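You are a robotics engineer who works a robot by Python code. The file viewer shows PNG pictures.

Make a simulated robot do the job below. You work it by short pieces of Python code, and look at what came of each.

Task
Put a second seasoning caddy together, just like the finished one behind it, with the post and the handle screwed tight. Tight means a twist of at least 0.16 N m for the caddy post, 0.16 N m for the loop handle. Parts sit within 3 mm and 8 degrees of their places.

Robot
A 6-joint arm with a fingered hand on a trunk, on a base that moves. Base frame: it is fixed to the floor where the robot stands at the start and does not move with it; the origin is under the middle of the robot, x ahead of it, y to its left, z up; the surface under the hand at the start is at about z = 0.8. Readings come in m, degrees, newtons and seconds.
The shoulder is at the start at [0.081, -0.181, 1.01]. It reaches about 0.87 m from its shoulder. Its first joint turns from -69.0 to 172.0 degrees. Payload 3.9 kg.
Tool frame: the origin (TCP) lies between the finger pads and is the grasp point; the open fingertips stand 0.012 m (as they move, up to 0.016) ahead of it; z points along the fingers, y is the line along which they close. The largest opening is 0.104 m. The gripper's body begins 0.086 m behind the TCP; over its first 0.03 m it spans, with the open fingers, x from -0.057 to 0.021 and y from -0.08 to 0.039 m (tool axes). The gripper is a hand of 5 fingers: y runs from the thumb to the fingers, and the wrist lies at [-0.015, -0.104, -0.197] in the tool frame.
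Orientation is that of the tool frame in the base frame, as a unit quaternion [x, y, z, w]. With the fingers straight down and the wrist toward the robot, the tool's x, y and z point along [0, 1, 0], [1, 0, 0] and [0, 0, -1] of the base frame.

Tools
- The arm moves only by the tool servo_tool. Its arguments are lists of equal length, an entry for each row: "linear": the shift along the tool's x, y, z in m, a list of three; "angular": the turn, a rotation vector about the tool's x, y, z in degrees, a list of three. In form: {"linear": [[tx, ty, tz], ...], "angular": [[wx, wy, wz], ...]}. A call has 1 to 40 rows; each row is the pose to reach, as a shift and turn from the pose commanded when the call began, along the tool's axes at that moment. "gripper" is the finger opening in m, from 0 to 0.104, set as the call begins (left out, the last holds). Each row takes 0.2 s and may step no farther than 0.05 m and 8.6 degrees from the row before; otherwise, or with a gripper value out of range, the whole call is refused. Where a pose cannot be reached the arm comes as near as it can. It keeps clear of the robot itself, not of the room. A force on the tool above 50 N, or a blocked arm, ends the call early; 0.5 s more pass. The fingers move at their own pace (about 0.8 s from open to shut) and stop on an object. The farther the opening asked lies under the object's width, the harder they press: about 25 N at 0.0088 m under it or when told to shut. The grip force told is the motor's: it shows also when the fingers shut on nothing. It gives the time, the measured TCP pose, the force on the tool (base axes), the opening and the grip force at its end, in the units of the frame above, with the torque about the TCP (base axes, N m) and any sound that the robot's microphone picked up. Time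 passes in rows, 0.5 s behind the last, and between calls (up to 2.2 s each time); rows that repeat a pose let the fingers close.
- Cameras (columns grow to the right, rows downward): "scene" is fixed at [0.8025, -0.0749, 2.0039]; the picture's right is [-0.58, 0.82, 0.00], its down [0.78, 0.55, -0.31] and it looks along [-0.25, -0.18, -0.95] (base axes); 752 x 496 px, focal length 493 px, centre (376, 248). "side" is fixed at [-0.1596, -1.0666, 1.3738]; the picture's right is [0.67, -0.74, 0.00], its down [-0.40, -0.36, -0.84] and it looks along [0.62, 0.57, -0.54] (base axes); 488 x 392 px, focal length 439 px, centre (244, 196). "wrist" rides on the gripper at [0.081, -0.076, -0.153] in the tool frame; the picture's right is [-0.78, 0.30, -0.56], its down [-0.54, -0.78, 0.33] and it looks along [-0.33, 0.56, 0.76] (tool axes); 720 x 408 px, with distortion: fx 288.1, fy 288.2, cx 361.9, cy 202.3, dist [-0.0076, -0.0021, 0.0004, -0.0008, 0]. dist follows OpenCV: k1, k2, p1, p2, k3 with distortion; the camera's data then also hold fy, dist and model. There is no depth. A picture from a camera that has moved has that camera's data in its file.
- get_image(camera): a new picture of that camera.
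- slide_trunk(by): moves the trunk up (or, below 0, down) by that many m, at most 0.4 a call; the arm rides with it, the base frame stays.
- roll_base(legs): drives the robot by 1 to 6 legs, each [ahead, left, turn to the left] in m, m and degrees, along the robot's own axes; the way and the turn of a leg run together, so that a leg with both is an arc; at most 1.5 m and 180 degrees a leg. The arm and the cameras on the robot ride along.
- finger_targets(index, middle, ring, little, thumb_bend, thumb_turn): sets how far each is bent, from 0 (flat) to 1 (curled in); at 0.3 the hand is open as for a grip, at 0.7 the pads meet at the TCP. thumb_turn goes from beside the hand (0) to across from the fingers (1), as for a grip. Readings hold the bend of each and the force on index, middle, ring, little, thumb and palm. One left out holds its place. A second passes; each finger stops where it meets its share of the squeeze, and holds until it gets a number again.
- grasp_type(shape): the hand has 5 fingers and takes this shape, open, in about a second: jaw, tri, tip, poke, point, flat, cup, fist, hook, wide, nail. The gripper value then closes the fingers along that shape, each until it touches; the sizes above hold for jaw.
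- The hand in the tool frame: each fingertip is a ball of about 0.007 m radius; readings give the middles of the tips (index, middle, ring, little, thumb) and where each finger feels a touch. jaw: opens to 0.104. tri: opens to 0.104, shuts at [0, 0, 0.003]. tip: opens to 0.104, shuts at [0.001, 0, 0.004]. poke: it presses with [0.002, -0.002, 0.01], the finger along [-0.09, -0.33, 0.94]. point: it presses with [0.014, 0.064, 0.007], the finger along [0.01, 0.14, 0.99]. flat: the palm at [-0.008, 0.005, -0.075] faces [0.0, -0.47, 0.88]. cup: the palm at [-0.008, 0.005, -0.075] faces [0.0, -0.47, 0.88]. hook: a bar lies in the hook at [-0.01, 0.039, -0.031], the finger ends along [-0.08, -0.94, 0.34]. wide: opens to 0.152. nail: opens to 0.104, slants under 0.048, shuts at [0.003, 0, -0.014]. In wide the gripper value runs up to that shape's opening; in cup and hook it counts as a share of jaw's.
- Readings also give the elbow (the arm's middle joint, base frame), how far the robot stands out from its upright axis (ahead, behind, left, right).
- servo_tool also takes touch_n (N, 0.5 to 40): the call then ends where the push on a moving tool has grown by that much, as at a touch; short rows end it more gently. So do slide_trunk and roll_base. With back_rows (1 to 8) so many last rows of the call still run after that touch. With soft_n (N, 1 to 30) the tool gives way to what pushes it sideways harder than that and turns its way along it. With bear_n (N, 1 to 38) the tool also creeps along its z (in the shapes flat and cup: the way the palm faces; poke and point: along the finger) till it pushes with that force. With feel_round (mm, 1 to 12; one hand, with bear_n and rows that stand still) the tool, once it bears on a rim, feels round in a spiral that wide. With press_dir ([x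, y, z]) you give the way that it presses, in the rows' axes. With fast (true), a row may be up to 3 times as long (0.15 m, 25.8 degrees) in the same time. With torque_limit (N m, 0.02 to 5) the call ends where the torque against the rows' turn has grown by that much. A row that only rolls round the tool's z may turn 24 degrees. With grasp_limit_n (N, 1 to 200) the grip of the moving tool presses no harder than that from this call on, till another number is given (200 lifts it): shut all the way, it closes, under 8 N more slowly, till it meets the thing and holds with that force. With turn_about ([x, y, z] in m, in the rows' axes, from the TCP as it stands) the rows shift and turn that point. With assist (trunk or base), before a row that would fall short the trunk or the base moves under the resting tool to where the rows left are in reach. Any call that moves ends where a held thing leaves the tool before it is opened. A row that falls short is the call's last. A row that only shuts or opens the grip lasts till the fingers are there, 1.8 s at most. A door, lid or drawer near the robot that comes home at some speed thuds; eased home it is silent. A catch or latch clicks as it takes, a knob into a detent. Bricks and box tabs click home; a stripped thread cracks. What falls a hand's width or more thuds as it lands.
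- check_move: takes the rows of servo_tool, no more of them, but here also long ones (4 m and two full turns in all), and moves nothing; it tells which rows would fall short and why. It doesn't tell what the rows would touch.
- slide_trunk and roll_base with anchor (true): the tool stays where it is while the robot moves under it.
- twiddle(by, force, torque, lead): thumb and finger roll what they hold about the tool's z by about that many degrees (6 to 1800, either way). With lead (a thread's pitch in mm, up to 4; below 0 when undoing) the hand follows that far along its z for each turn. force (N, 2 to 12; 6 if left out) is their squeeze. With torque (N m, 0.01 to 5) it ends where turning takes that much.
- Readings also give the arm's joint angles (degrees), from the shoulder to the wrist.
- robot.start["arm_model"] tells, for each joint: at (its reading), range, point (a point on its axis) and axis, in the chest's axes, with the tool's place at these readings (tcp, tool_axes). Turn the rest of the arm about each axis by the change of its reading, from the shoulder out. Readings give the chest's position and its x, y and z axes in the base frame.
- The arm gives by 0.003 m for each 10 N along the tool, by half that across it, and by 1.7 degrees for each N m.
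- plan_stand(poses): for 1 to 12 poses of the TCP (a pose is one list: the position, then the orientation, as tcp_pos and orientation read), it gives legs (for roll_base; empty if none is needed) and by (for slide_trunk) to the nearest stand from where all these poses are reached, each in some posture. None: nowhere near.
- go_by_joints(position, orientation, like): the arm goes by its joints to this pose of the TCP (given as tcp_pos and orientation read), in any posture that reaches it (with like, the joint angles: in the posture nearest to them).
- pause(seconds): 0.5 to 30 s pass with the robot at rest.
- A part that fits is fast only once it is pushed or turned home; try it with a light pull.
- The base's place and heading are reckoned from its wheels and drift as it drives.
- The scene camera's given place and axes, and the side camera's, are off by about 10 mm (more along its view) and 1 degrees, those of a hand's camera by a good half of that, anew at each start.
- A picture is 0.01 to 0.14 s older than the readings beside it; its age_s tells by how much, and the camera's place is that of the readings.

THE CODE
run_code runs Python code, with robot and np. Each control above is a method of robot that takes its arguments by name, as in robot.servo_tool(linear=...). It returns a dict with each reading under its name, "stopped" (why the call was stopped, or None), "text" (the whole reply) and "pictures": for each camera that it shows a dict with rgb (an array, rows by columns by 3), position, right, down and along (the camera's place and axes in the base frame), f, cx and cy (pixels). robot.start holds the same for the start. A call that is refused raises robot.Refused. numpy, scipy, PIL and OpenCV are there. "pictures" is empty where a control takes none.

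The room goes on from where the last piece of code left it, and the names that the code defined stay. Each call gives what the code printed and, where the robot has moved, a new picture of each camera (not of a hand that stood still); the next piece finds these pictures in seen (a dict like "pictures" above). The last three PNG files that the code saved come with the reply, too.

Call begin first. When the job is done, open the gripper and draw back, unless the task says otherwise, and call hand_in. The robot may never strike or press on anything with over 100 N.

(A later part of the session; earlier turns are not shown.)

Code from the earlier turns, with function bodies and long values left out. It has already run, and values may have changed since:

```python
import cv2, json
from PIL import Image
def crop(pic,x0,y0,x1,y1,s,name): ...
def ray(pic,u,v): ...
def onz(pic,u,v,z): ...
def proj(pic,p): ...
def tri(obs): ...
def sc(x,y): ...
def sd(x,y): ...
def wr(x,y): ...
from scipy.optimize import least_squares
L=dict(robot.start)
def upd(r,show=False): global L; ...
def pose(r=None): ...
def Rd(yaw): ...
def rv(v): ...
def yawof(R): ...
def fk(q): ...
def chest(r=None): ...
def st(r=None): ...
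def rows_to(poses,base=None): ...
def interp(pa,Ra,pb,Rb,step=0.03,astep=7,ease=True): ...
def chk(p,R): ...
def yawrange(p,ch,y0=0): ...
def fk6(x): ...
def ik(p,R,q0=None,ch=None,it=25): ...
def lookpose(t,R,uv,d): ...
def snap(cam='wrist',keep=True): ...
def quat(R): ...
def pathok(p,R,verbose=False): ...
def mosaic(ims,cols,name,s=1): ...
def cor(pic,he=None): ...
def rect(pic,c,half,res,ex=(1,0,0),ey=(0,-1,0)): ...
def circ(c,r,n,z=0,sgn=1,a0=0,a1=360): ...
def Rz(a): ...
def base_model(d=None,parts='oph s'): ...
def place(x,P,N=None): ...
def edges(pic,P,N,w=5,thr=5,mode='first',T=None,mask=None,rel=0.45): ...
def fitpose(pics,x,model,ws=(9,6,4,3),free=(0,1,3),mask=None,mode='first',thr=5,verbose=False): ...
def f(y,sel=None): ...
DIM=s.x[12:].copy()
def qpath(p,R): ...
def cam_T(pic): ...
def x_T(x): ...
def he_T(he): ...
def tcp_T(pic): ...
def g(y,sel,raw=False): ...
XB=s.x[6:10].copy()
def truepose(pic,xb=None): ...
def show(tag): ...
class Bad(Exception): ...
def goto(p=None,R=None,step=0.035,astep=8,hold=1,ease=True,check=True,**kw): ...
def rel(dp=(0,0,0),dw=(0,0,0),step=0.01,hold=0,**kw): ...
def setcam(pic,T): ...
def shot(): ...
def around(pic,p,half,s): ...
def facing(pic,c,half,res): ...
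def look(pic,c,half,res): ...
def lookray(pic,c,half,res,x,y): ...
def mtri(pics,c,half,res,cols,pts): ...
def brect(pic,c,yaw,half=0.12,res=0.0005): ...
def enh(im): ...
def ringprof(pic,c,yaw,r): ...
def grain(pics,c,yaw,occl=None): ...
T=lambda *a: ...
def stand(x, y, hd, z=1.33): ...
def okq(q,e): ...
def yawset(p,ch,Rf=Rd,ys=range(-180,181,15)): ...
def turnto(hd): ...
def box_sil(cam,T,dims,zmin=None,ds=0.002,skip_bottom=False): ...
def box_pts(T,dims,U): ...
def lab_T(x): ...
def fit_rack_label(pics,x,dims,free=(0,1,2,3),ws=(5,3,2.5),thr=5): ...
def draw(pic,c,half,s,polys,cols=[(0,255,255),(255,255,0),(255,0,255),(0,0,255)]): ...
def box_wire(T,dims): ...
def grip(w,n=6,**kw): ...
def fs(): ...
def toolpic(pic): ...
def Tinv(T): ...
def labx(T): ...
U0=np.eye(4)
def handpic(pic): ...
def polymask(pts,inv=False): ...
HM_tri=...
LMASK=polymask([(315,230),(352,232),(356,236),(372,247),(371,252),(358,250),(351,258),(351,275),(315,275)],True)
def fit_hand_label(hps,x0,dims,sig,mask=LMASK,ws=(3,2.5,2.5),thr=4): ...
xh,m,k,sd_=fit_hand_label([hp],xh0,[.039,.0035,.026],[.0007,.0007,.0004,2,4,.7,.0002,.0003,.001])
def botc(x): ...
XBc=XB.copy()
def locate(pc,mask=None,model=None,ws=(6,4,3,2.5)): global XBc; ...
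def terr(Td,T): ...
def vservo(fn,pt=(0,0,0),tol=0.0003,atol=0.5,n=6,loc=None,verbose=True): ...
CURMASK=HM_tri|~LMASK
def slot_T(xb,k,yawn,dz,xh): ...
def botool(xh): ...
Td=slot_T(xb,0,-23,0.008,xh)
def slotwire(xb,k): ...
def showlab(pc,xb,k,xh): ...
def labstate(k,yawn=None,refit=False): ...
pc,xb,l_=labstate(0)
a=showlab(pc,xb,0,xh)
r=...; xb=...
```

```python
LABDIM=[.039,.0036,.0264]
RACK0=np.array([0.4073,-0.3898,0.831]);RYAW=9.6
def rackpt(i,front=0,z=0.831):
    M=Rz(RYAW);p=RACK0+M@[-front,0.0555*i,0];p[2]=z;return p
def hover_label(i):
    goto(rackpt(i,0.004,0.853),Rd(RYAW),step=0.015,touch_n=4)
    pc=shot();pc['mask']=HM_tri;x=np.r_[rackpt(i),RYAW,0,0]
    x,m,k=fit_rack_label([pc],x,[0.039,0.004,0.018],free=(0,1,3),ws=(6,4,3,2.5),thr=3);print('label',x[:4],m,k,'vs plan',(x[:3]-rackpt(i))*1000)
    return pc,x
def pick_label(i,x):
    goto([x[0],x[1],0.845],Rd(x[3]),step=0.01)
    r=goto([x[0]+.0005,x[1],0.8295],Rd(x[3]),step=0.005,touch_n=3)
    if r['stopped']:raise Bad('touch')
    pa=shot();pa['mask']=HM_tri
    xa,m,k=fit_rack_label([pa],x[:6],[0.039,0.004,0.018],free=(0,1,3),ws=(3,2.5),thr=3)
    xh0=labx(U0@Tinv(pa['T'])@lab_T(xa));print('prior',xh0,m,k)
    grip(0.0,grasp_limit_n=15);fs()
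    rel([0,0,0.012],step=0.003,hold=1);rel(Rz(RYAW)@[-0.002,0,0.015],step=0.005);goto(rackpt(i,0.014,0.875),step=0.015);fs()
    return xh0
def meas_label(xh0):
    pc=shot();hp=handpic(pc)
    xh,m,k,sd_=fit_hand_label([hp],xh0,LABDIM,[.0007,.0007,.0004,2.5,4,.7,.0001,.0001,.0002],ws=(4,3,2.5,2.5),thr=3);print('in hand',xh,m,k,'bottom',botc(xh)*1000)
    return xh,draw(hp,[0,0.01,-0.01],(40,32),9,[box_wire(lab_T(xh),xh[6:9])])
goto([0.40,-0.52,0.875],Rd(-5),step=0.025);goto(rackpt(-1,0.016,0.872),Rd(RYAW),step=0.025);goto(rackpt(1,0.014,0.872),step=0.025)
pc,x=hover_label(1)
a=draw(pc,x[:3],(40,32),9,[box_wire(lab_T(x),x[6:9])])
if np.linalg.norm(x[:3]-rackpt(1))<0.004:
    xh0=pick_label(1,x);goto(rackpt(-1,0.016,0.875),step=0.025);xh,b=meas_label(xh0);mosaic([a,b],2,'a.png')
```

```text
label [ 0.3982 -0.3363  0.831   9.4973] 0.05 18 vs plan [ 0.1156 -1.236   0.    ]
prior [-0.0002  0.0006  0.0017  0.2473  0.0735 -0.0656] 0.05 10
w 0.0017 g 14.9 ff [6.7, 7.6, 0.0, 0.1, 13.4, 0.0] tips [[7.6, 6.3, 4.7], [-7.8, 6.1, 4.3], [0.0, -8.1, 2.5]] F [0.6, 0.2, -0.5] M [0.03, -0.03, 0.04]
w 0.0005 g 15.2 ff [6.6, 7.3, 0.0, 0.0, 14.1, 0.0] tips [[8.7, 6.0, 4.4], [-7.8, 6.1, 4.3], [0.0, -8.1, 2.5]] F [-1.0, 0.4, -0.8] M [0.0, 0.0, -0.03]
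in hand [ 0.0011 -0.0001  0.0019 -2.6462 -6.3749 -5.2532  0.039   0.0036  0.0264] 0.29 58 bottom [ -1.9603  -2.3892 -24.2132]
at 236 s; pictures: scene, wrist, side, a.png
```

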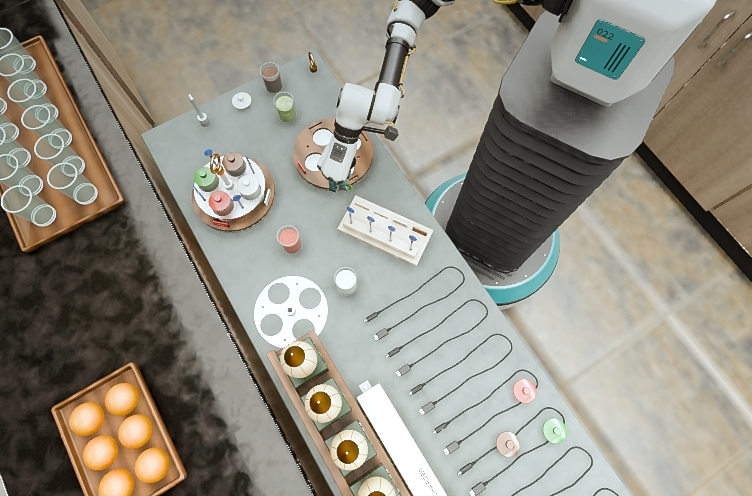

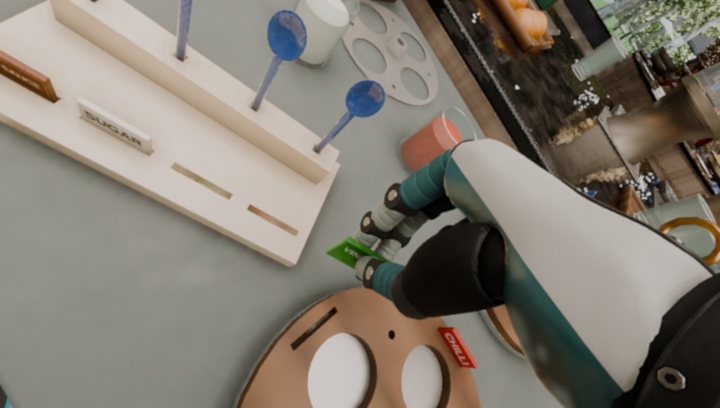

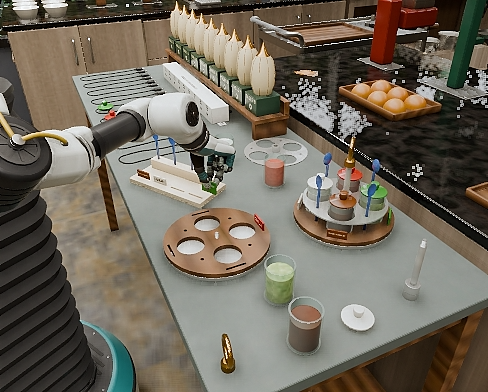

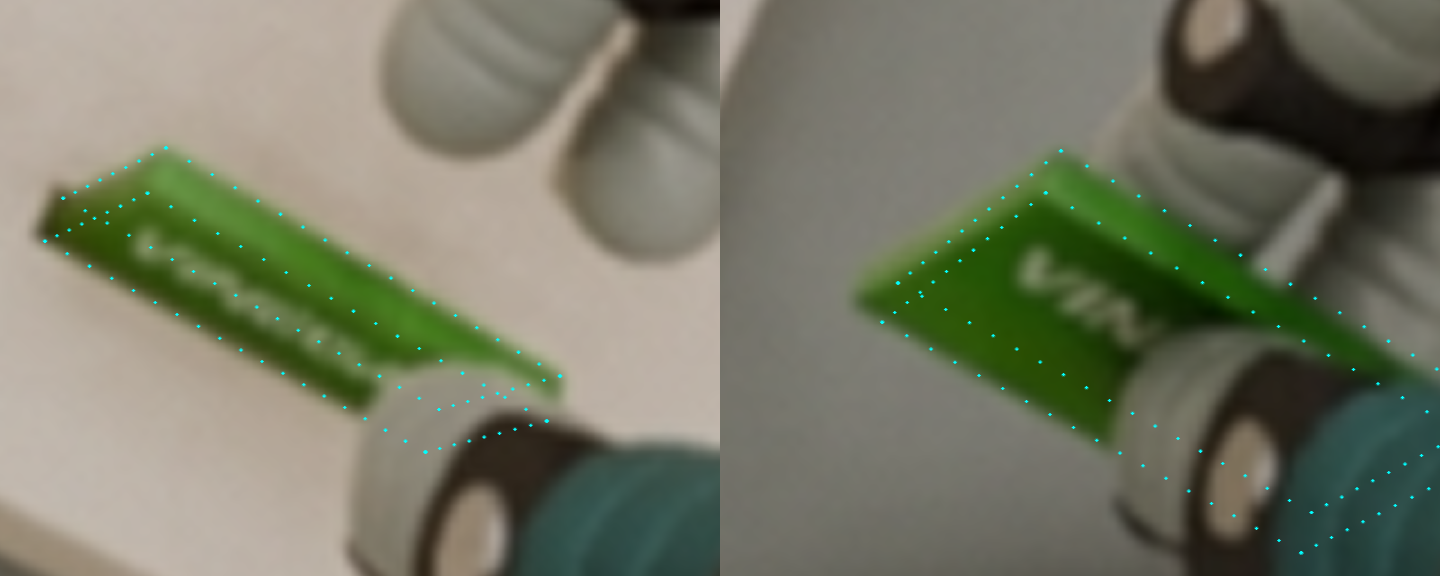

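```python
def fit_hand_label(hps,x0,dims,sig,mask=LMASK,ws=(3,2.5,2.5),thr=4,mode='first'):
    x0=np.r_[x0[:6],dims].astype(float);x=x0.copy();sig=np.array(sig,float)
    for w in ws:
        obs=[]
        for pc in hps:
            U,N,Tn=box_sil(pc['position'],lab_T(x),x[6:9],ds=0.001)
            k=~((np.abs(Tn[:,2])<0.3)&(np.abs(Tn[:,0])>0.7));U,N,Tn=U[k],N[k],Tn[k]
            uv,n,ok=edges(pc,box_pts(lab_T(x),x[6:9],U),-N,w=w,thr=thr,mode=mode,T=Tn,mask=mask);obs.append((U[ok],uv[ok],n[ok]))
        def f(xx):
            return np.concatenate([np.sum((proj(pc,box_pts(lab_T(xx),xx[6:9],U))-uv)*n,1)/0.4/np.sqrt(len(hps)) for pc,(U,uv,n) in zip(hps,obs)]+[(xx-x0)/sig])
        s=least_squares(f,x,loss='soft_l1',x_scale=sig);x=s.x
    return x,round(np.median(np.abs(s.fun[:-9]))*0.4,2),len(s.fun)-9,np.sqrt(np.diag(np.linalg.inv(s.jac.T@s.jac)))
xh,b=meas_label(xh0)
goto([0.39,-0.47,0.89],step=0.025)
r=upd(robot.roll_base(legs=[[0,0,-20]],anchor=True));print(r['robot x, y, heading']);st();fs()
xh2,c=meas_label(xh0)
mosaic([b,c],2,'a.png')
```

```text
in hand [ 0.0011 -0.0002  0.0019 -2.4932 -6.596  -4.9362  0.039   0.0036  0.0264] 0.32 58 bottom [ -1.9735  -2.3833 -24.2057]
[-0.0073, -0.0848, -14.8]
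p [ 0.3906 -0.4695  0.8885] yaw 9.2 z [ 0.004  0.005 -1.   ] F [-0.1, 0.5, 1.1] M [-0.02, 0.01, 0.01] w 0.0005 g 15.0 q [8.5, 17.0, 0.0, 102.7, 30.4, -75.3, -19.4]
w 0.0005 g 15.0 ff [6.9, 7.0, 0.1, 0.0, 13.8, 0.1] tips [[8.7, 6.0, 4.4], [-7.8, 6.1, 4.3], [0.0, -8.1, 2.5]] F [-0.1, 0.5, 1.1] M [-0.02, 0.01, 0.01]
in hand [ 0.0008  0.      0.002  -0.087  -6.473   0.4186  0.039   0.0036  0.0264] 0.12 61 bottom [ -2.1351   0.2331 -24.3187]
at 240 s; pictures: scene, wrist, side, a.png
```

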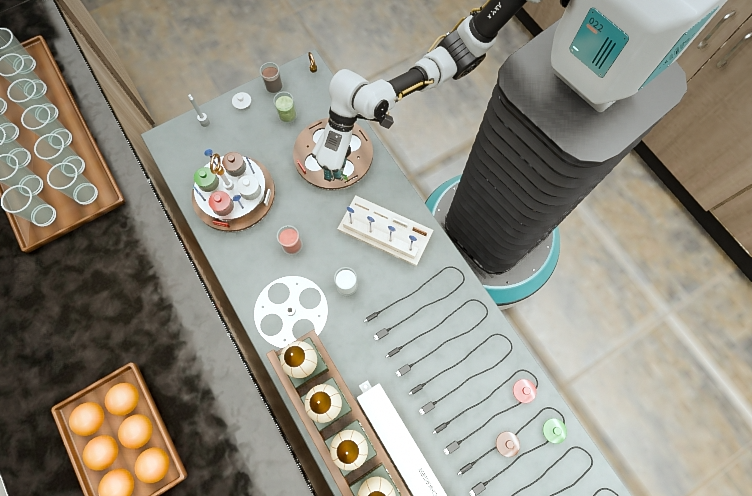

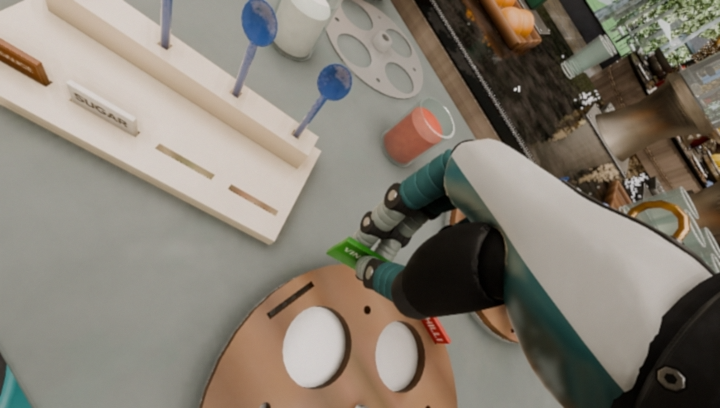

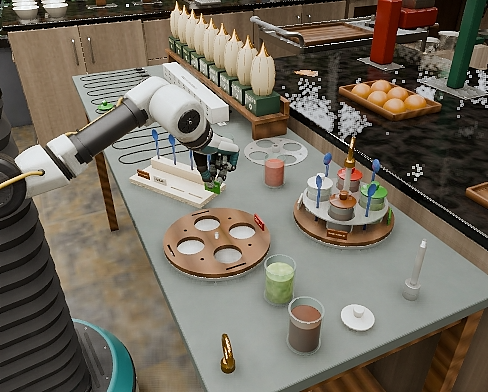

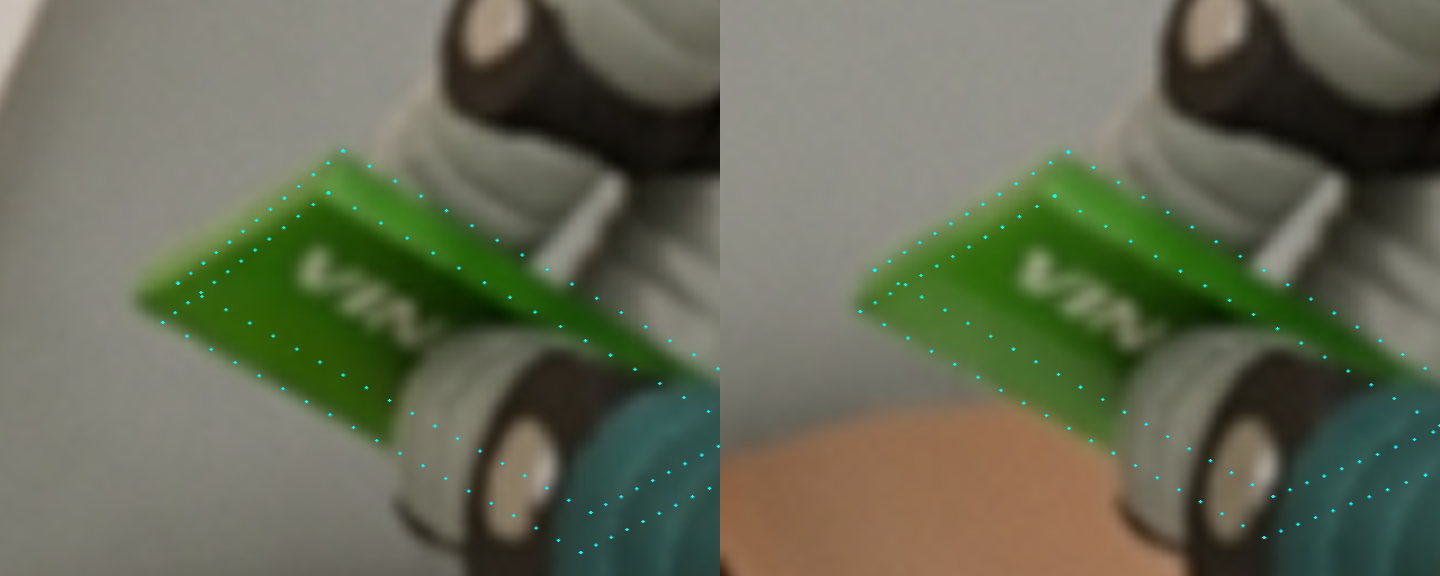

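```python
def chroma(pic,wv,off=60,gain=1.0):
    im=pic['rgb'].astype(np.float32);c=np.clip(off+gain*(im@np.array(wv,np.float32)),0,255)
    o=dict(pic);o['rgb']=np.dstack([c]*3).astype(np.uint8);return o
def meas_label(xh0,wv=None,mode='max',ws=(5,4,3,2.5,2.5)):
    pc=shot();hp=handpic(pc);h2=hp if wv is None else chroma(hp,wv)
    xh,m,k,sd_=fit_hand_label([h2],xh0,LABDIM,[.0007,.0007,.0004,2.5,4,.7,.0001,.0001,.0002],ws=ws,thr=3,mode=mode);print('in hand',xh,m,k,'bottom',botc(xh)*1000)
    return xh,draw(hp,[0,0.01,-0.01],(40,32),9,[box_wire(lab_T(xh),xh[6:9])]),draw(h2,[0,0.01,-0.01],(40,32),9,[box_wire(lab_T(xh),xh[6:9])])
xh,b,c=meas_label(xh0,(-1,2,-1))
mosaic([b,c],2,'a.png')
Td=slot_T(XBc,3,67,0.03,xh);print(Td[:3,3],chk(Td[:3,3],Td[:3,:3]))
```

```text
in hand [ 0.0002  0.0001  0.0019 -0.6004 -5.5083  0.2671  0.039   0.0036  0.0264] 0.08 61 bottom [ -2.2903   0.2361 -24.4237]
[ 0.2836 -0.6343  0.8735] every row is in reach
fingertips at the last pose, as now bent (base frame): [[0.277, -0.625, 0.871], [0.294, -0.632, 0.872], [0.302, -0.653, 0.94], [0.312, -0.66, 0.945], [0.28, -0.641, 0.872]]
at 240 s; pictures: scene, wrist, side, a.png
```

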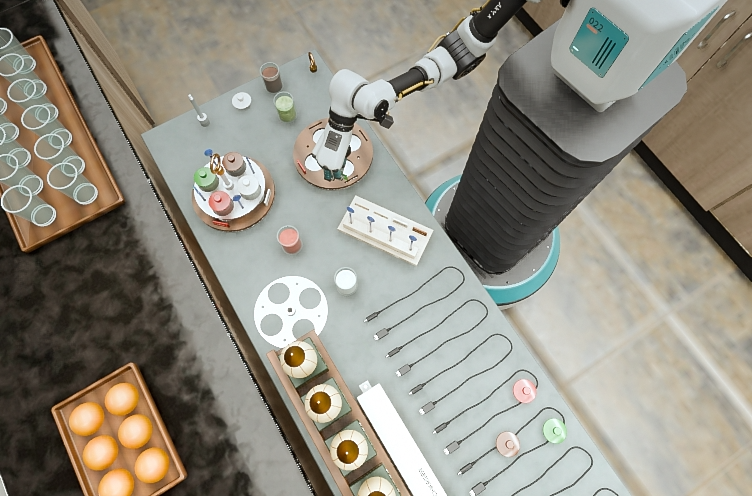

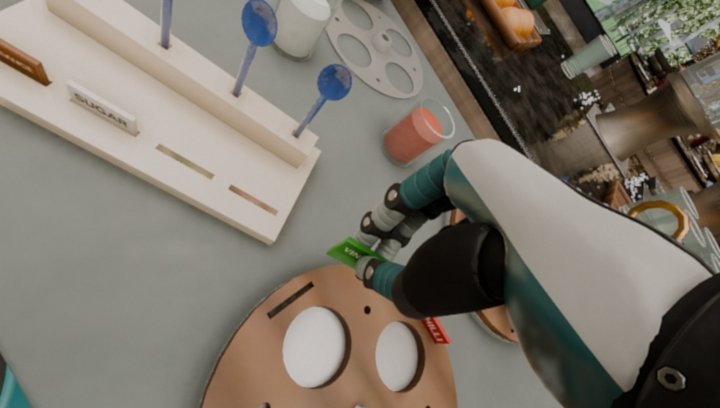

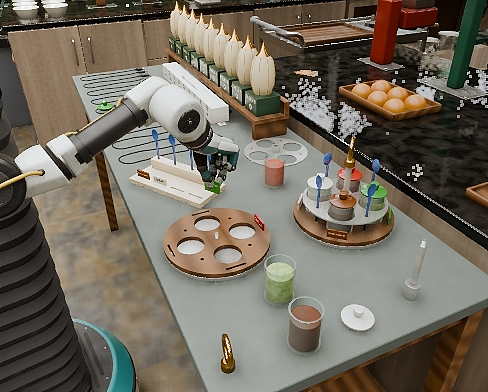

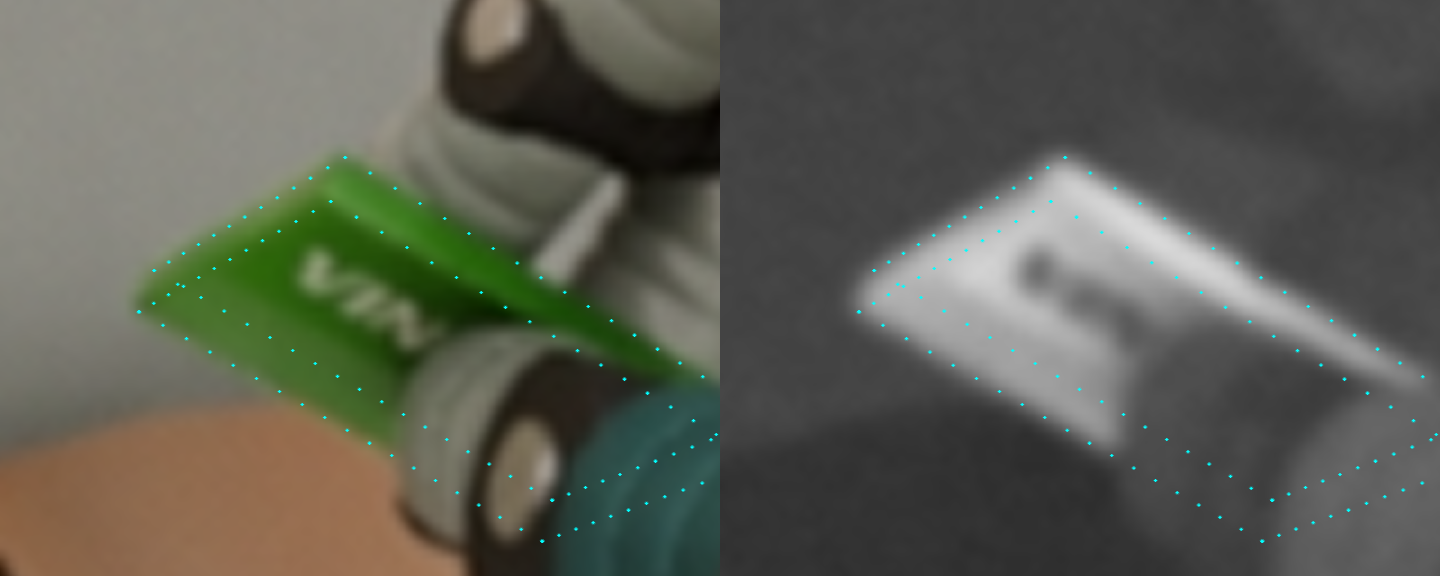

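```python
def place_label(k,yawn):
    Td=slot_T(XBc,k,yawn,0.03,xh);goto(Td[:3,3],Td[:3,:3],step=0.025)
    pc=shot();xb,m,n=locate(pc,CURMASK,ws=(9,6,4,3));print(xb,m,n)
    Td=slot_T(xb,k,yawn,0.008,xh);goto(Td[:3,3],Td[:3,:3],step=0.01)
    pc,xb,e=vservo(lambda xb:slot_T(xb,k,yawn,0.0025,xh),botool(xh),tol=0.0005,n=6)
    a=showlab(pc,xb,k,xh)
    r=rel([e[0]*.5,e[1]*.5,-0.006+e[2]],step=0.0015,touch_n=2.5);pc,xb,l_=labstate(k);b=showlab(pc,xb,k,xh)
    if not r['stopped'] and l_[2]<-0.002:
        r=rel([0,0,-0.0095-l_[2]],step=0.001,touch_n=2.5);pc,xb,l_=labstate(k);fs()
    mosaic([a,b,showlab(pc,xb,k,xh)],3,'a.png',0.8)
    return l_
goto([0.35,-0.54,0.89],Rd(35),step=0.025)
l_=place_label(3,67);st()
```

```text
[  0.322   -0.5465   0.8192 -22.9053] 0.12427831837885905 262
 err mm [ 1.19 -1.01 -5.64] deg [0.13 0.26 0.26] fit 0.12 247
 err mm [-0.75  0.59 -0.16] deg [0.1  0.29 0.18] fit 0.11 243
 err mm [-0.2   0.16  0.39] deg [0.1  0.28 0.19] fit 0.11 242
bottom: radial, along, z mm [-0.4   0.16 -3.38] F [0.6, 1.3, 0.2]
bottom: radial, along, z mm [-0.68 -0.1  -9.24] F [0.8, 0.0, 1.1]
w 0.0013 g 14.8 ff [6.9, 7.2, 0.0, 0.0, 13.9, 0.0] tips [[8.2, 6.2, 4.8], [-11.8, 5.9, 4.5], [0.0, -8.1, 2.5]] F [0.8, 0.0, 1.1] M [0.0, 0.01, 0.03]
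p [ 0.2851 -0.6335  0.8354] yaw 67.6 z [ 0.049  0.084 -0.995] F [0.8, 0.0, 1.1] M [0.0, 0.01, 0.03] w 0.0013 g 14.8 q [38.4, 36.9, 0.0, 34.2, 67.7, -96.8, -113.9]
at 250 s; pictures: scene, wrist, side, a.png
```

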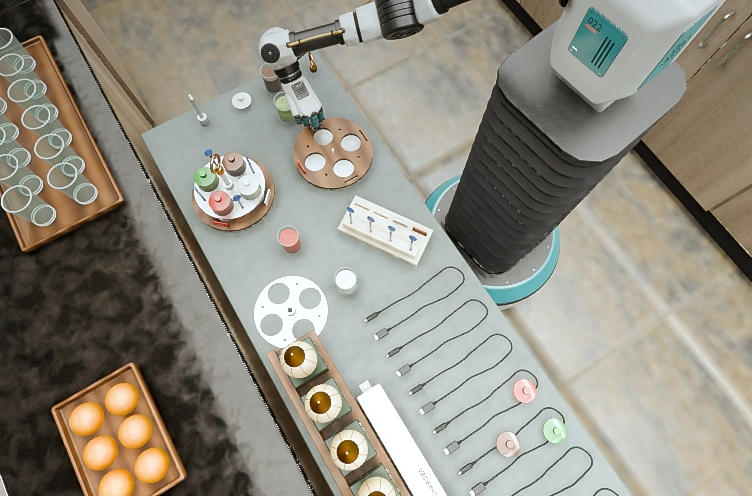

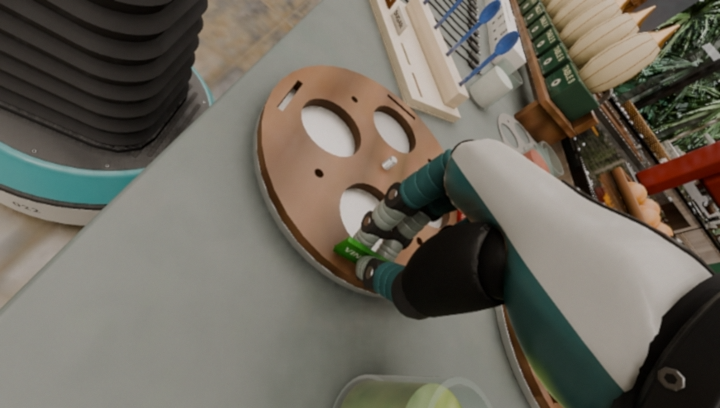

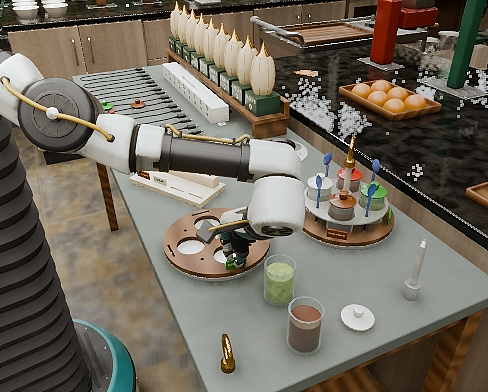

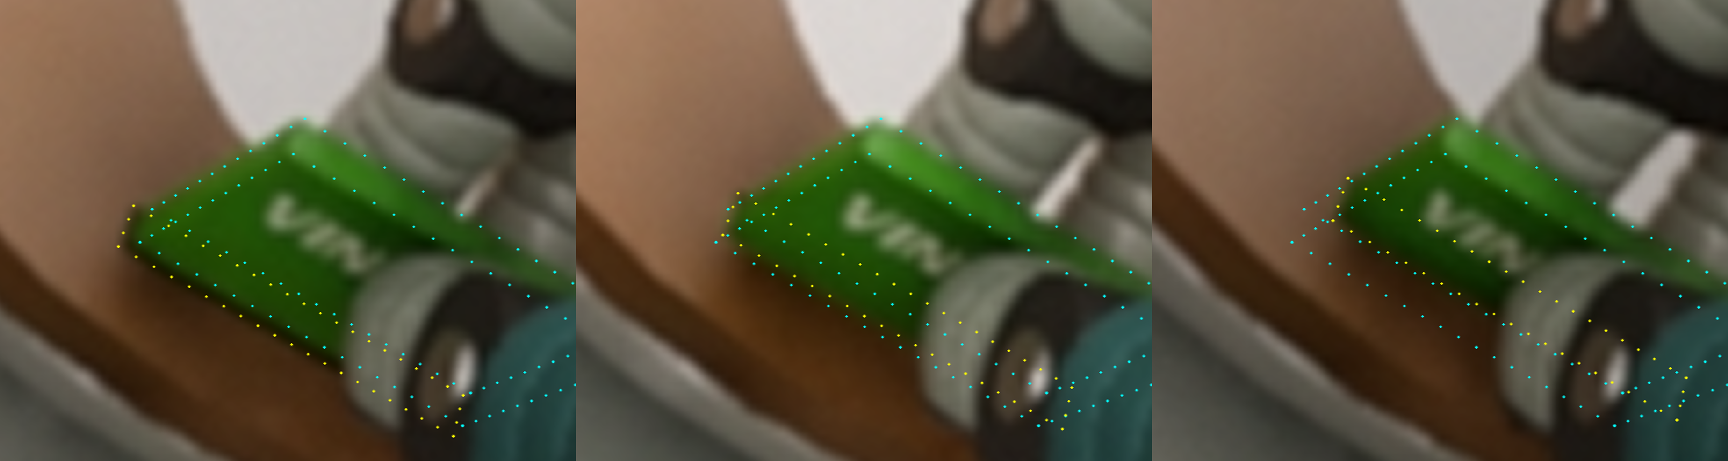

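```python
def turn_anchor(hd,ahead=0,left=0):
    d=hd-L['robot x, y, heading'][2];r=upd(robot.roll_base(legs=[[ahead,left,float(d)]],anchor=True));print('odo',r['robot x, y, heading']);return r
rel([0,0,-0.001],touch_n=2.5);grip(0.014,n=5);rel([0,0,0.045],step=0.007)
goto([0.35,-0.54,0.89],Rd(35),step=0.025);goto([0.39,-0.47,0.88],Rd(RYAW),step=0.025)
turn_anchor(2)
goto(rackpt(-1,0.016,0.872),Rd(RYAW),step=0.025);goto(rackpt(1,0.014,0.872),step=0.025)
turn_anchor(16);st()
goto(rackpt(2,0.014,0.872),Rd(RYAW),step=0.025)
pc,x=hover_label(2);st()
a=draw(pc,x[:3],(40,32),9,[box_wire(lab_T(x),x[6:9])]);Image.fromarray(a).save('a.png')
```

```text
odo [-0.003, -0.0785, 2.2]
odo [-0.0044, -0.0869, 16.3]
p [ 0.3858 -0.3364  0.8724] yaw 10.0 z [ 0.001  0.002 -1.   ] F [-0.6, -0.7, 0.1] M [0.0, -0.03, -0.02] w 0.0158 g 0.1 q [-34.5, 40.4, 0.0, 125.1, 11.3, -52.3, 36.3]
label [ 0.3947 -0.2784  0.831  27.6598] 0.73 18 vs plan [5.9167 2.0018 0.    ]
p [ 0.3845 -0.2811  0.8528] yaw 10.0 z [ 0.004  0.005 -1.   ] F [-0.6, -0.7, -0.3] M [-0.03, 0.0, 0.02] w 0.0158 g 0.0 q [-25.2, 17.6, 0.0, 123.6, 5.2, -61.1, 18.0]
at 270 s; pictures: scene, wrist, side, a.png
```

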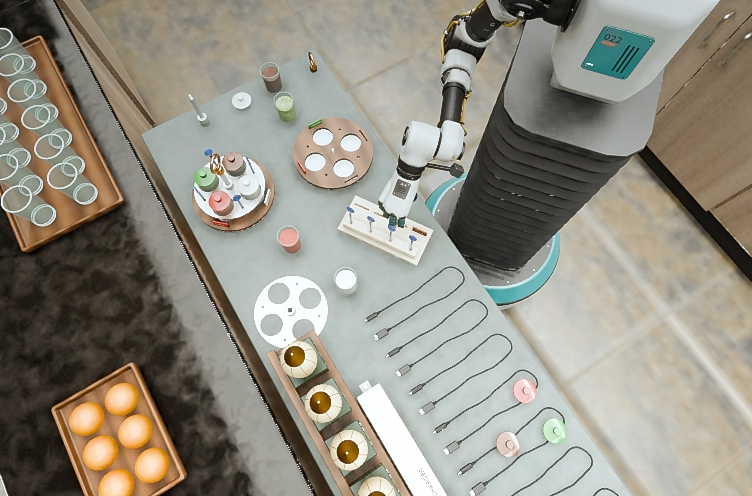

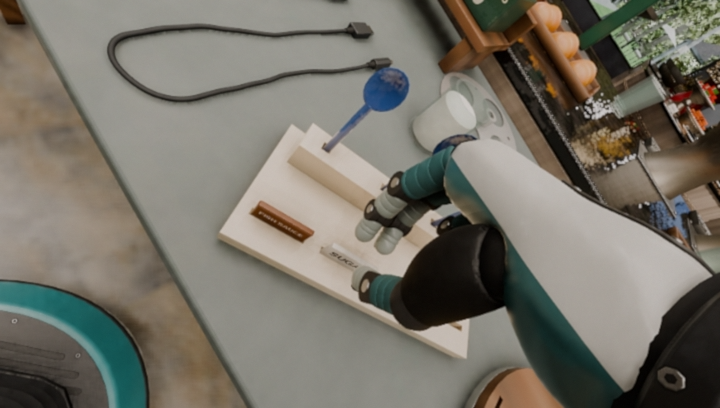

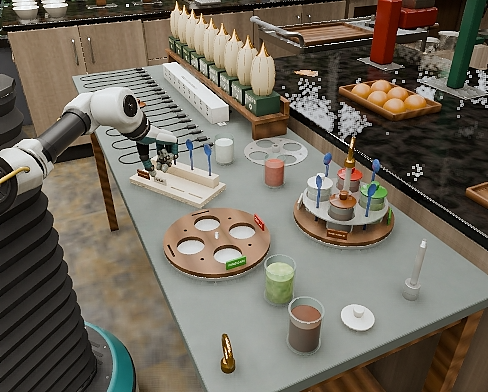

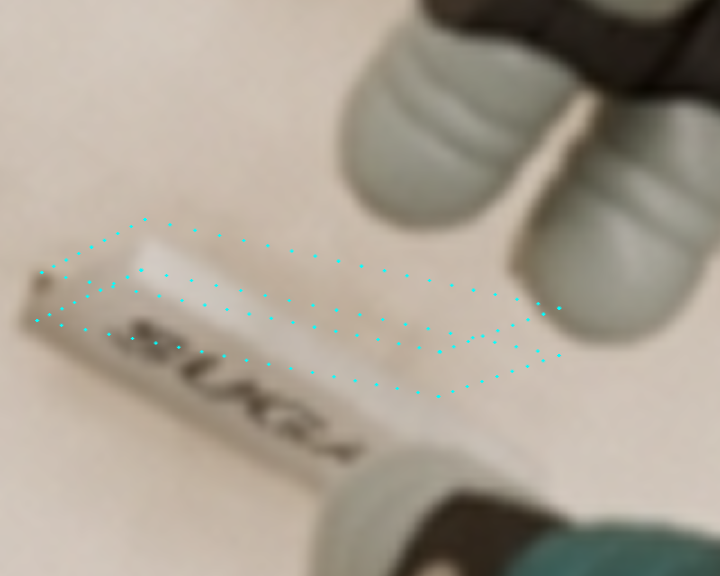

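```python
xb_,m,k=fit_rack_label([pc],np.r_[rackpt(3),RYAW,0,0],[0.039,0.004,0.018],free=(0,1,3),ws=(6,4,3,2.5));print(xb_,m,k,(xb_[:3]-rackpt(3))*1000)
x=xb_.copy();x[:3]-=Rz(RYAW)@[0,0.0555,0];x[3]=RYAW
a=draw(pc,x[:3],(40,32),9,[box_wire(lab_T(x),x[6:9])])
goto([x[0],x[1],0.845],Rd(x[3]),step=0.01)
r=goto([x[0]+.0005,x[1],0.8295],Rd(x[3]),step=0.005,touch_n=3);assert not r['stopped']
pa=shot();xa,m,k=fit_rack_label([pa],xb_[:6],[0.039,0.004,0.018],free=(0,1,3),ws=(4,3,2.5));xa[:3]-=Rz(RYAW)@[0,0.0555,0];xa[3]=RYAW
xh0=labx(U0@Tinv(pa['T'])@lab_T(xa));print('prior',xh0,m,k)
b=draw(pa,x[:3],(40,32),9,[box_wire(lab_T(xa),x[6:9])])
grip(0.0,grasp_limit_n=15);fs()
rel([0,0,0.012],step=0.003,hold=1);rel(Rz(RYAW)@[-0.002,0,0.015],step=0.005);goto(rackpt(2,0.014,0.875),step=0.015);fs()
goto(rackpt(1,0.014,0.872),step=0.025);turn_anchor(0);goto(rackpt(-1,0.016,0.875),step=0.025);goto([0.39,-0.47,0.88],step=0.025);turn_anchor(-14)
goto([0.375,-0.52,0.865],Rd(35),step=0.025)
xh,c,d=meas_label(xh0,None,'max');mosaic([a,b,c],3,'a.png',0.8)
```

```text
[ 0.3788 -0.2261  0.831   9.6235  0.      0.      0.039   0.004   0.018 ] 0.06 35 [-0.7614 -0.4658  0.    ]
prior [ 0.0001  0.0011  0.0013 -0.1586 -0.0544  0.2911] 0.08 35
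w 0.003 g 15.3 ff [6.2, 7.3, 0.1, 0.0, 12.6, 0.0] tips [[9.6, 6.1, 3.0], [-10.1, 6.3, 3.8], [-0.1, -7.4, 2.2]] F [0.2, 0.8, -0.5] M [0.0, -0.04, 0.02]
w 0.003 g 15.0 ff [6.1, 6.8, 0.1, 0.0, 13.1, 0.1] tips [[7.2, 6.2, 2.8], [-9.7, 4.6, 2.7], [-0.1, -7.4, 2.2]] F [-1.1, 0.1, -0.3] M [0.04, 0.0, -0.02]
odo [-0.0, -0.0841, -0.7]
odo [-0.0021, -0.0827, -14.1]
in hand [-0.0003  0.0006  0.0013 -3.6398 -5.6289  0.4689  0.039   0.0036  0.0264] 0.06 64 bottom [ -2.889    1.0157 -25.0131]
at 290 s; pictures: scene, wrist, side, a.png
```

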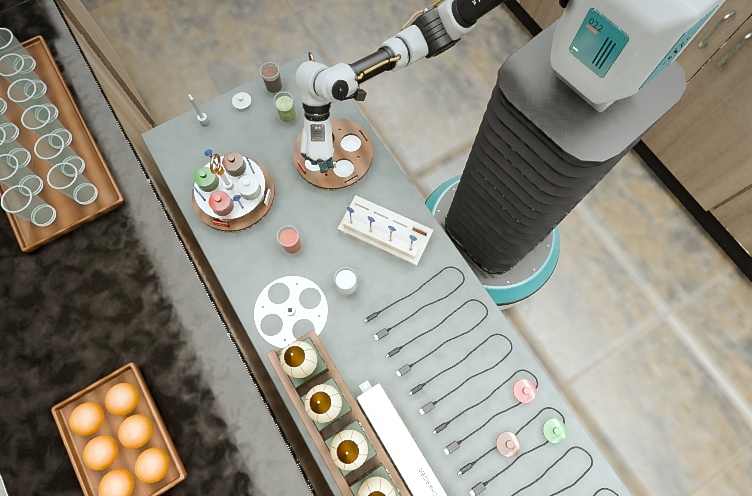

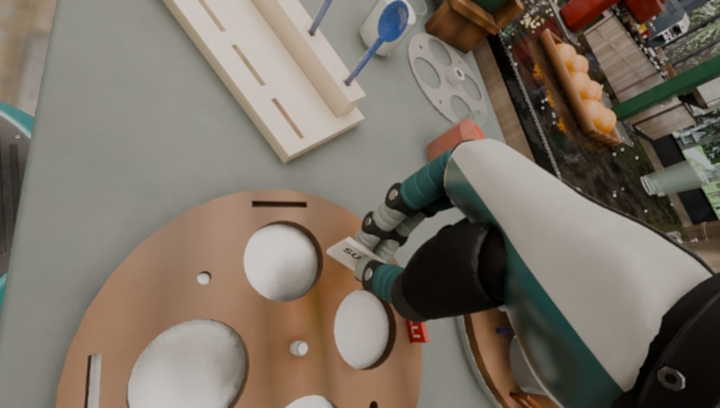

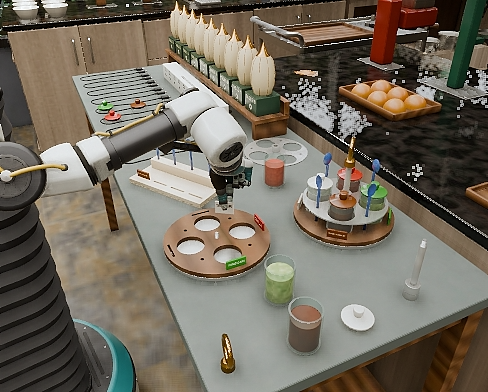

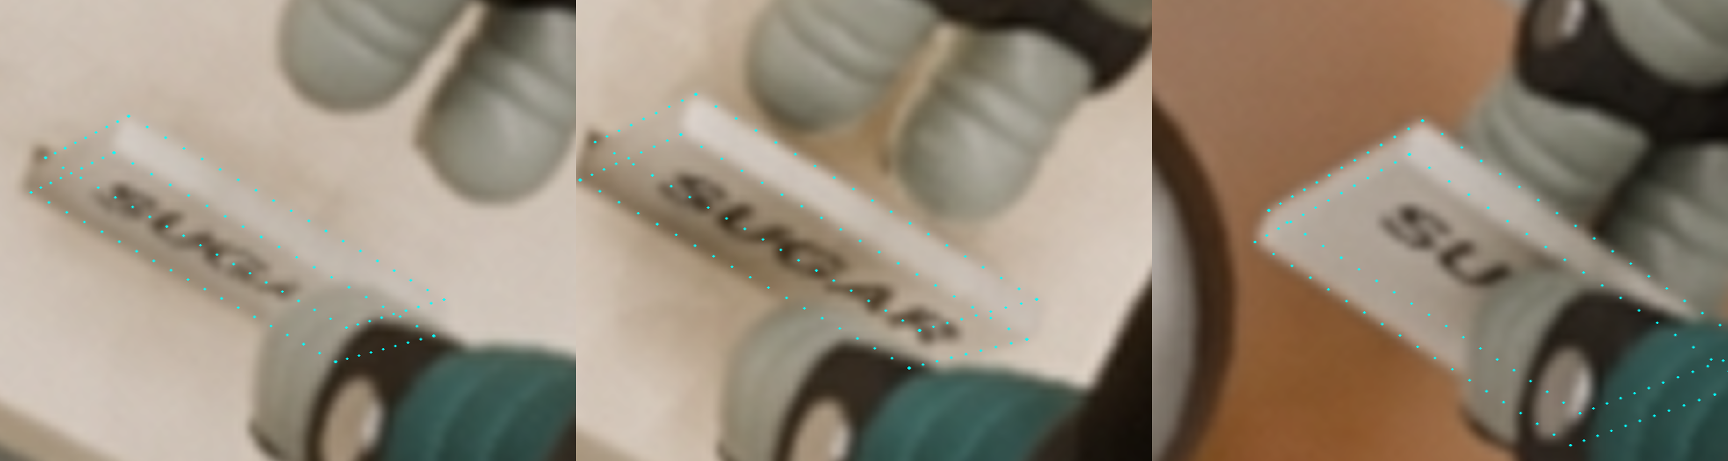

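```python
l_=place_label(1,67);st()
```

```text
[  0.3218  -0.547    0.8203 -22.9005] 0.15877746486209537 171
 err mm [ 0.15 -1.31 -5.53] deg [ 0.35 -0.13 -0.04] fit 0.14 150
 err mm [-0.22  1.39  0.47] deg [ 0.48 -0.16  0.04] fit 0.11 145
 err mm [-0.35 -0.49 -0.09] deg [-0.3  -0.08 -0.01] fit 0.12 147
 err mm [ 0.59  0.32 -0.41] deg [-0.32 -0.06  0.01] fit 0.14 147
 err mm [ 0.53 -0.87  0.28] deg [-0.27 -0.08 -0.05] fit 0.15 146
 err mm [-0.03  0.22 -0.05] deg [-0.3  -0.06 -0.06] fit 0.14 146
STOPPED: stopped in row 5: the force on the tool changed by as much as was asked; the commanded pose now lies on the row's line, as far along as the tool got
bottom: radial, along, z mm [-0.52 -0.41 -1.92] F [0.2, 0.8, 0.5]
p [ 0.3615 -0.4587  0.8429] yaw 70.7 z [ 0.044  0.092 -0.995] F [0.2, 0.8, 0.5] M [-0.01, -0.01, 0.01] w 0.0018 g 14.7 q [19.6, 24.1, 0.0, 78.2, 65.9, -95.3, -84.1]
at 297 s; pictures: scene, wrist, side, a.png
```

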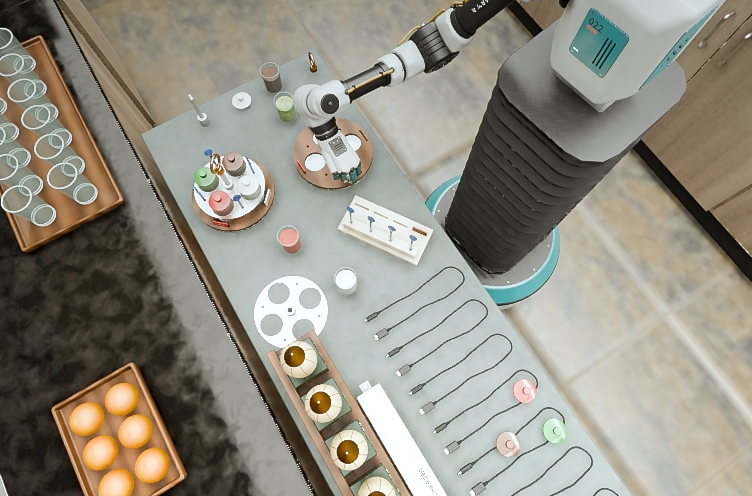

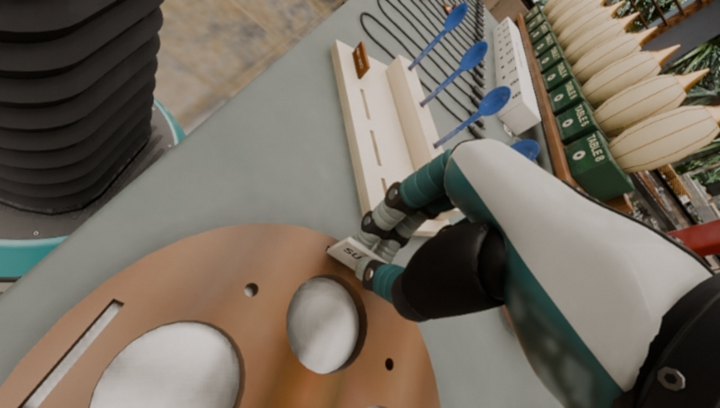

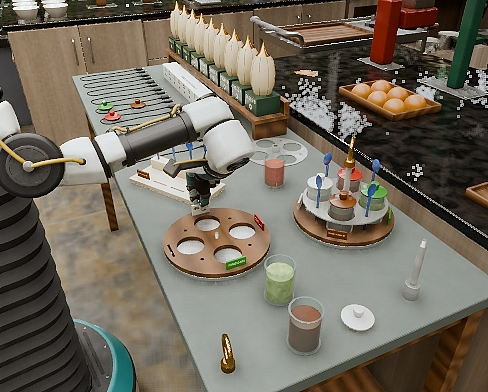

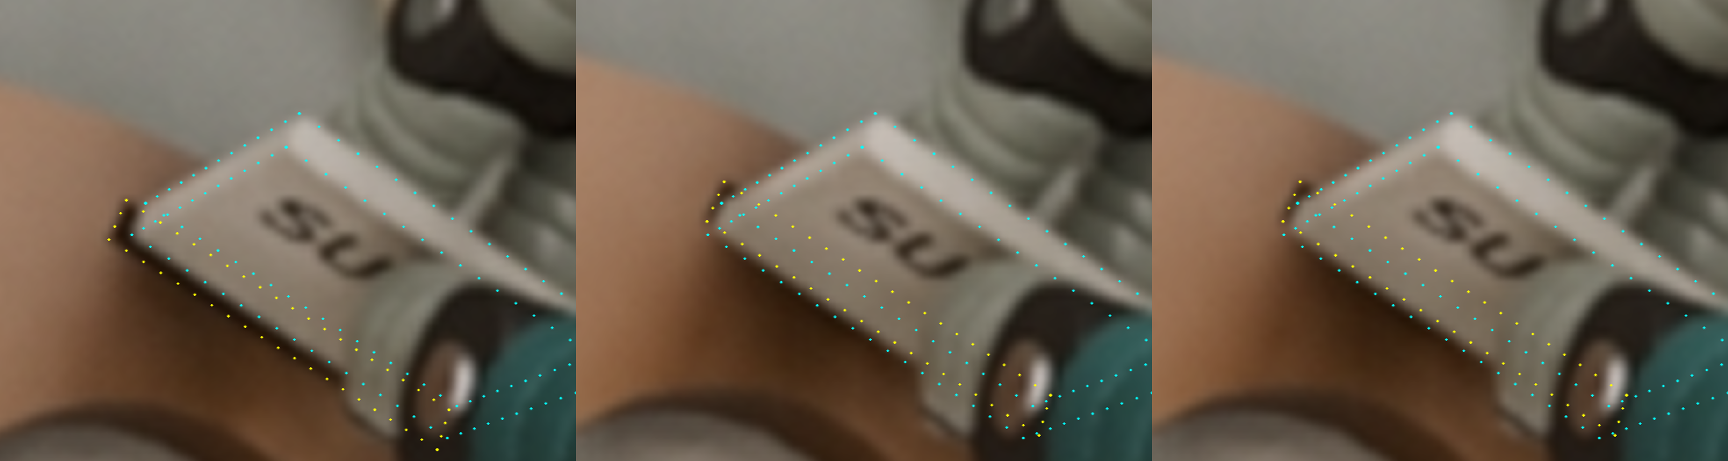

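```python
k=1;M=Rz(XBc[3]+90*k)
rel(M@[0.0007,0.0004,0.0015],hold=2);pc,xb,l_=labstate(k)
r=rel([0,0,-0.005],step=0.001,touch_n=2.5);pc,xb,l_=labstate(k);a=showlab(pc,xb,k,xh)
if not r['stopped'] and l_[2]<-0.004:
    r=rel([0,0,-0.0100-l_[2]],step=0.001,touch_n=2.5);pc,xb,l_=labstate(k);fs()
mosaic([a,showlab(pc,xb,k,xh)],2,'a.png',0.8)
```

```text
bottom: radial, along, z mm [ 0.48 -0.1  -1.65] F [0.4, -0.6, 0.0]
bottom: radial, along, z mm [ 0.37 -0.33 -5.07] F [-1.6, 0.0, 0.2]
bottom: radial, along, z mm [  0.19  -0.05 -10.42] F [-0.4, 0.2, 0.0]
w 0.0018 g 15.2 ff [5.4, 7.3, 0.0, 0.1, 12.6, 0.1] tips [[8.7, 5.7, 4.5], [-9.0, 5.0, 2.9], [-0.6, -7.8, 1.9]] F [-0.4, 0.2, 0.0] M [0.0, 0.02, 0.03]
at 301 s; pictures: scene, wrist, side, a.png
```

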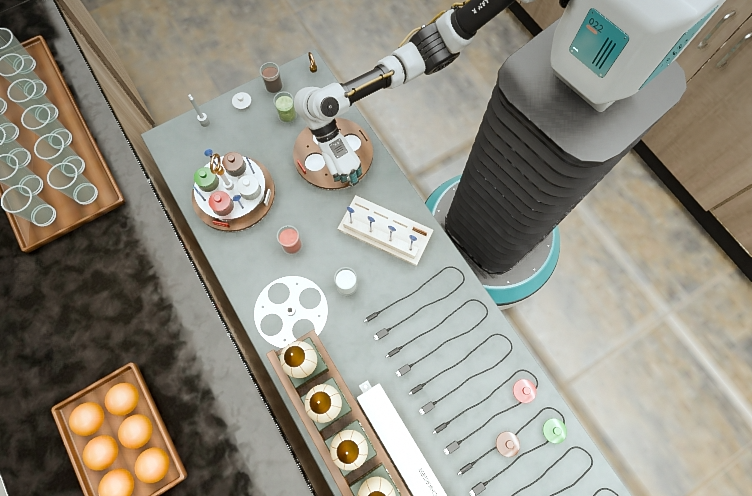

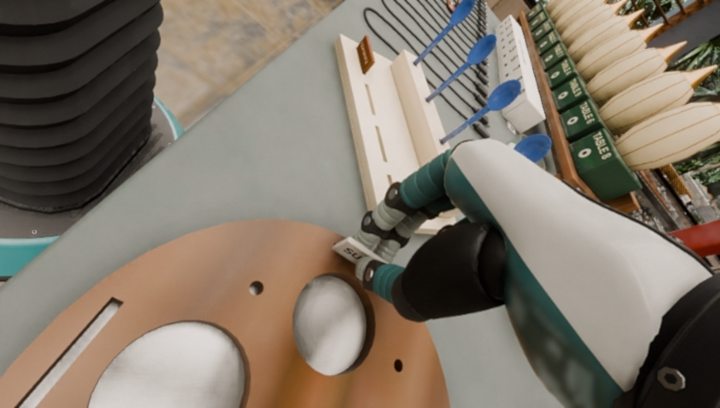

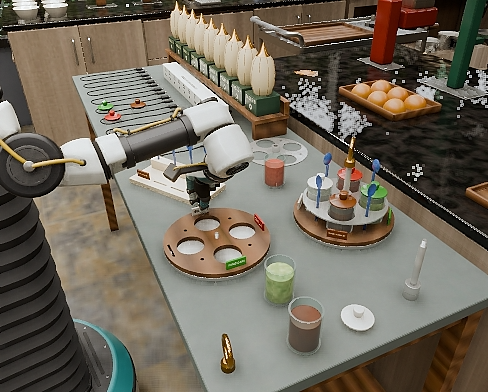

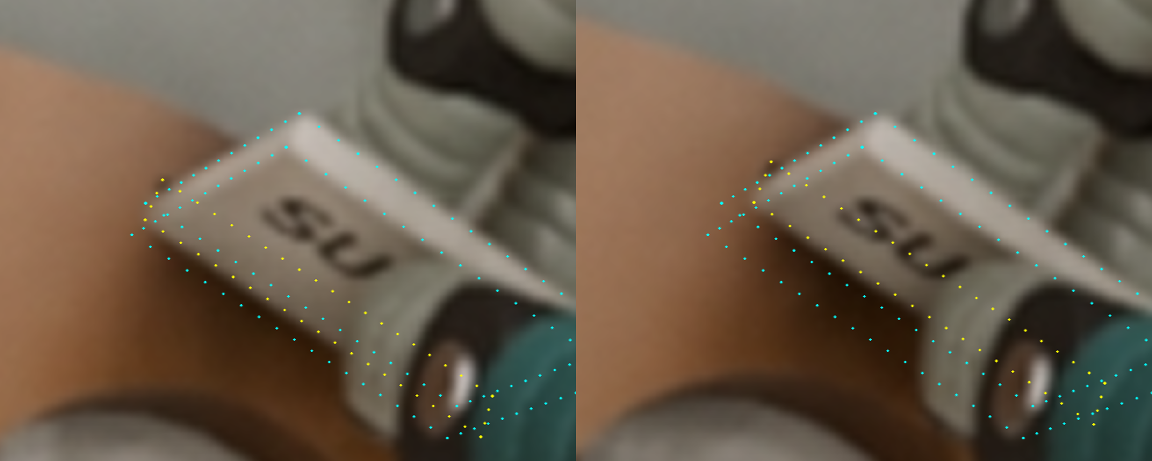

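```python
rel([0,0,-0.002],step=0.001,touch_n=2.5);labstate(1);grip(0.014,n=5);rel([0,0,0.045],step=0.007)
goto([0.37,-0.49,0.885],Rd(40),step=0.025);goto([0.39,-0.47,0.88],Rd(RYAW),step=0.025)
turn_anchor(2)
goto(rackpt(-1,0.016,0.872),Rd(RYAW),step=0.025);goto(rackpt(1,0.014,0.872),step=0.025)
turn_anchor(14)
goto(rackpt(2,0.014,0.872),Rd(RYAW),step=0.025)
turn_anchor(24);st()
goto(rackpt(3,0.014,0.872),Rd(RYAW),step=0.025)
pc,x=hover_label(3);st()
a=draw(pc,x[:3],(40,32),9,[box_wire(lab_T(x),x[6:9])]);Image.fromarray(a).save('a.png')
```

```text
STOPPED: stopped in row 2: the force on the tool changed by as much as was asked; the commanded pose now lies on the row's line, as far along as the tool got
bottom: radial, along, z mm [ -0.03  -0.04 -10.38] F [0.7, 1.7, 0.5]
odo [0.0001, -0.0855, 2.5]
odo [-0.0064, -0.0818, 14.2]
odo [-0.0018, -0.0832, 24.1]
p [ 0.376  -0.2827  0.87  ] yaw 9.5 z [-0.006 -0.    -1.   ] F [0.2, -0.5, 0.2] M [-0.01, 0.0, 0.01] w 0.0136 g 0.1 q [-39.9, 33.4, 0.0, 129.5, 0.5, -56.1, 43.7]
label [ 0.3781 -0.2261  0.831   9.459 ] 0.03 17 vs plan [-1.479  -0.4356  0.    ]
p [ 0.3767 -0.227   0.853 ] yaw 9.5 z [ 0.004 -0.001 -1.   ] F [0.2, 0.5, -0.1] M [0.03, 0.02, 0.0] w 0.0136 g 0.1 q [-29.3, 9.9, 0.0, 126.3, -5.4, -61.7, 23.2]
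at 323 s; pictures: scene, wrist, side, a.png
```

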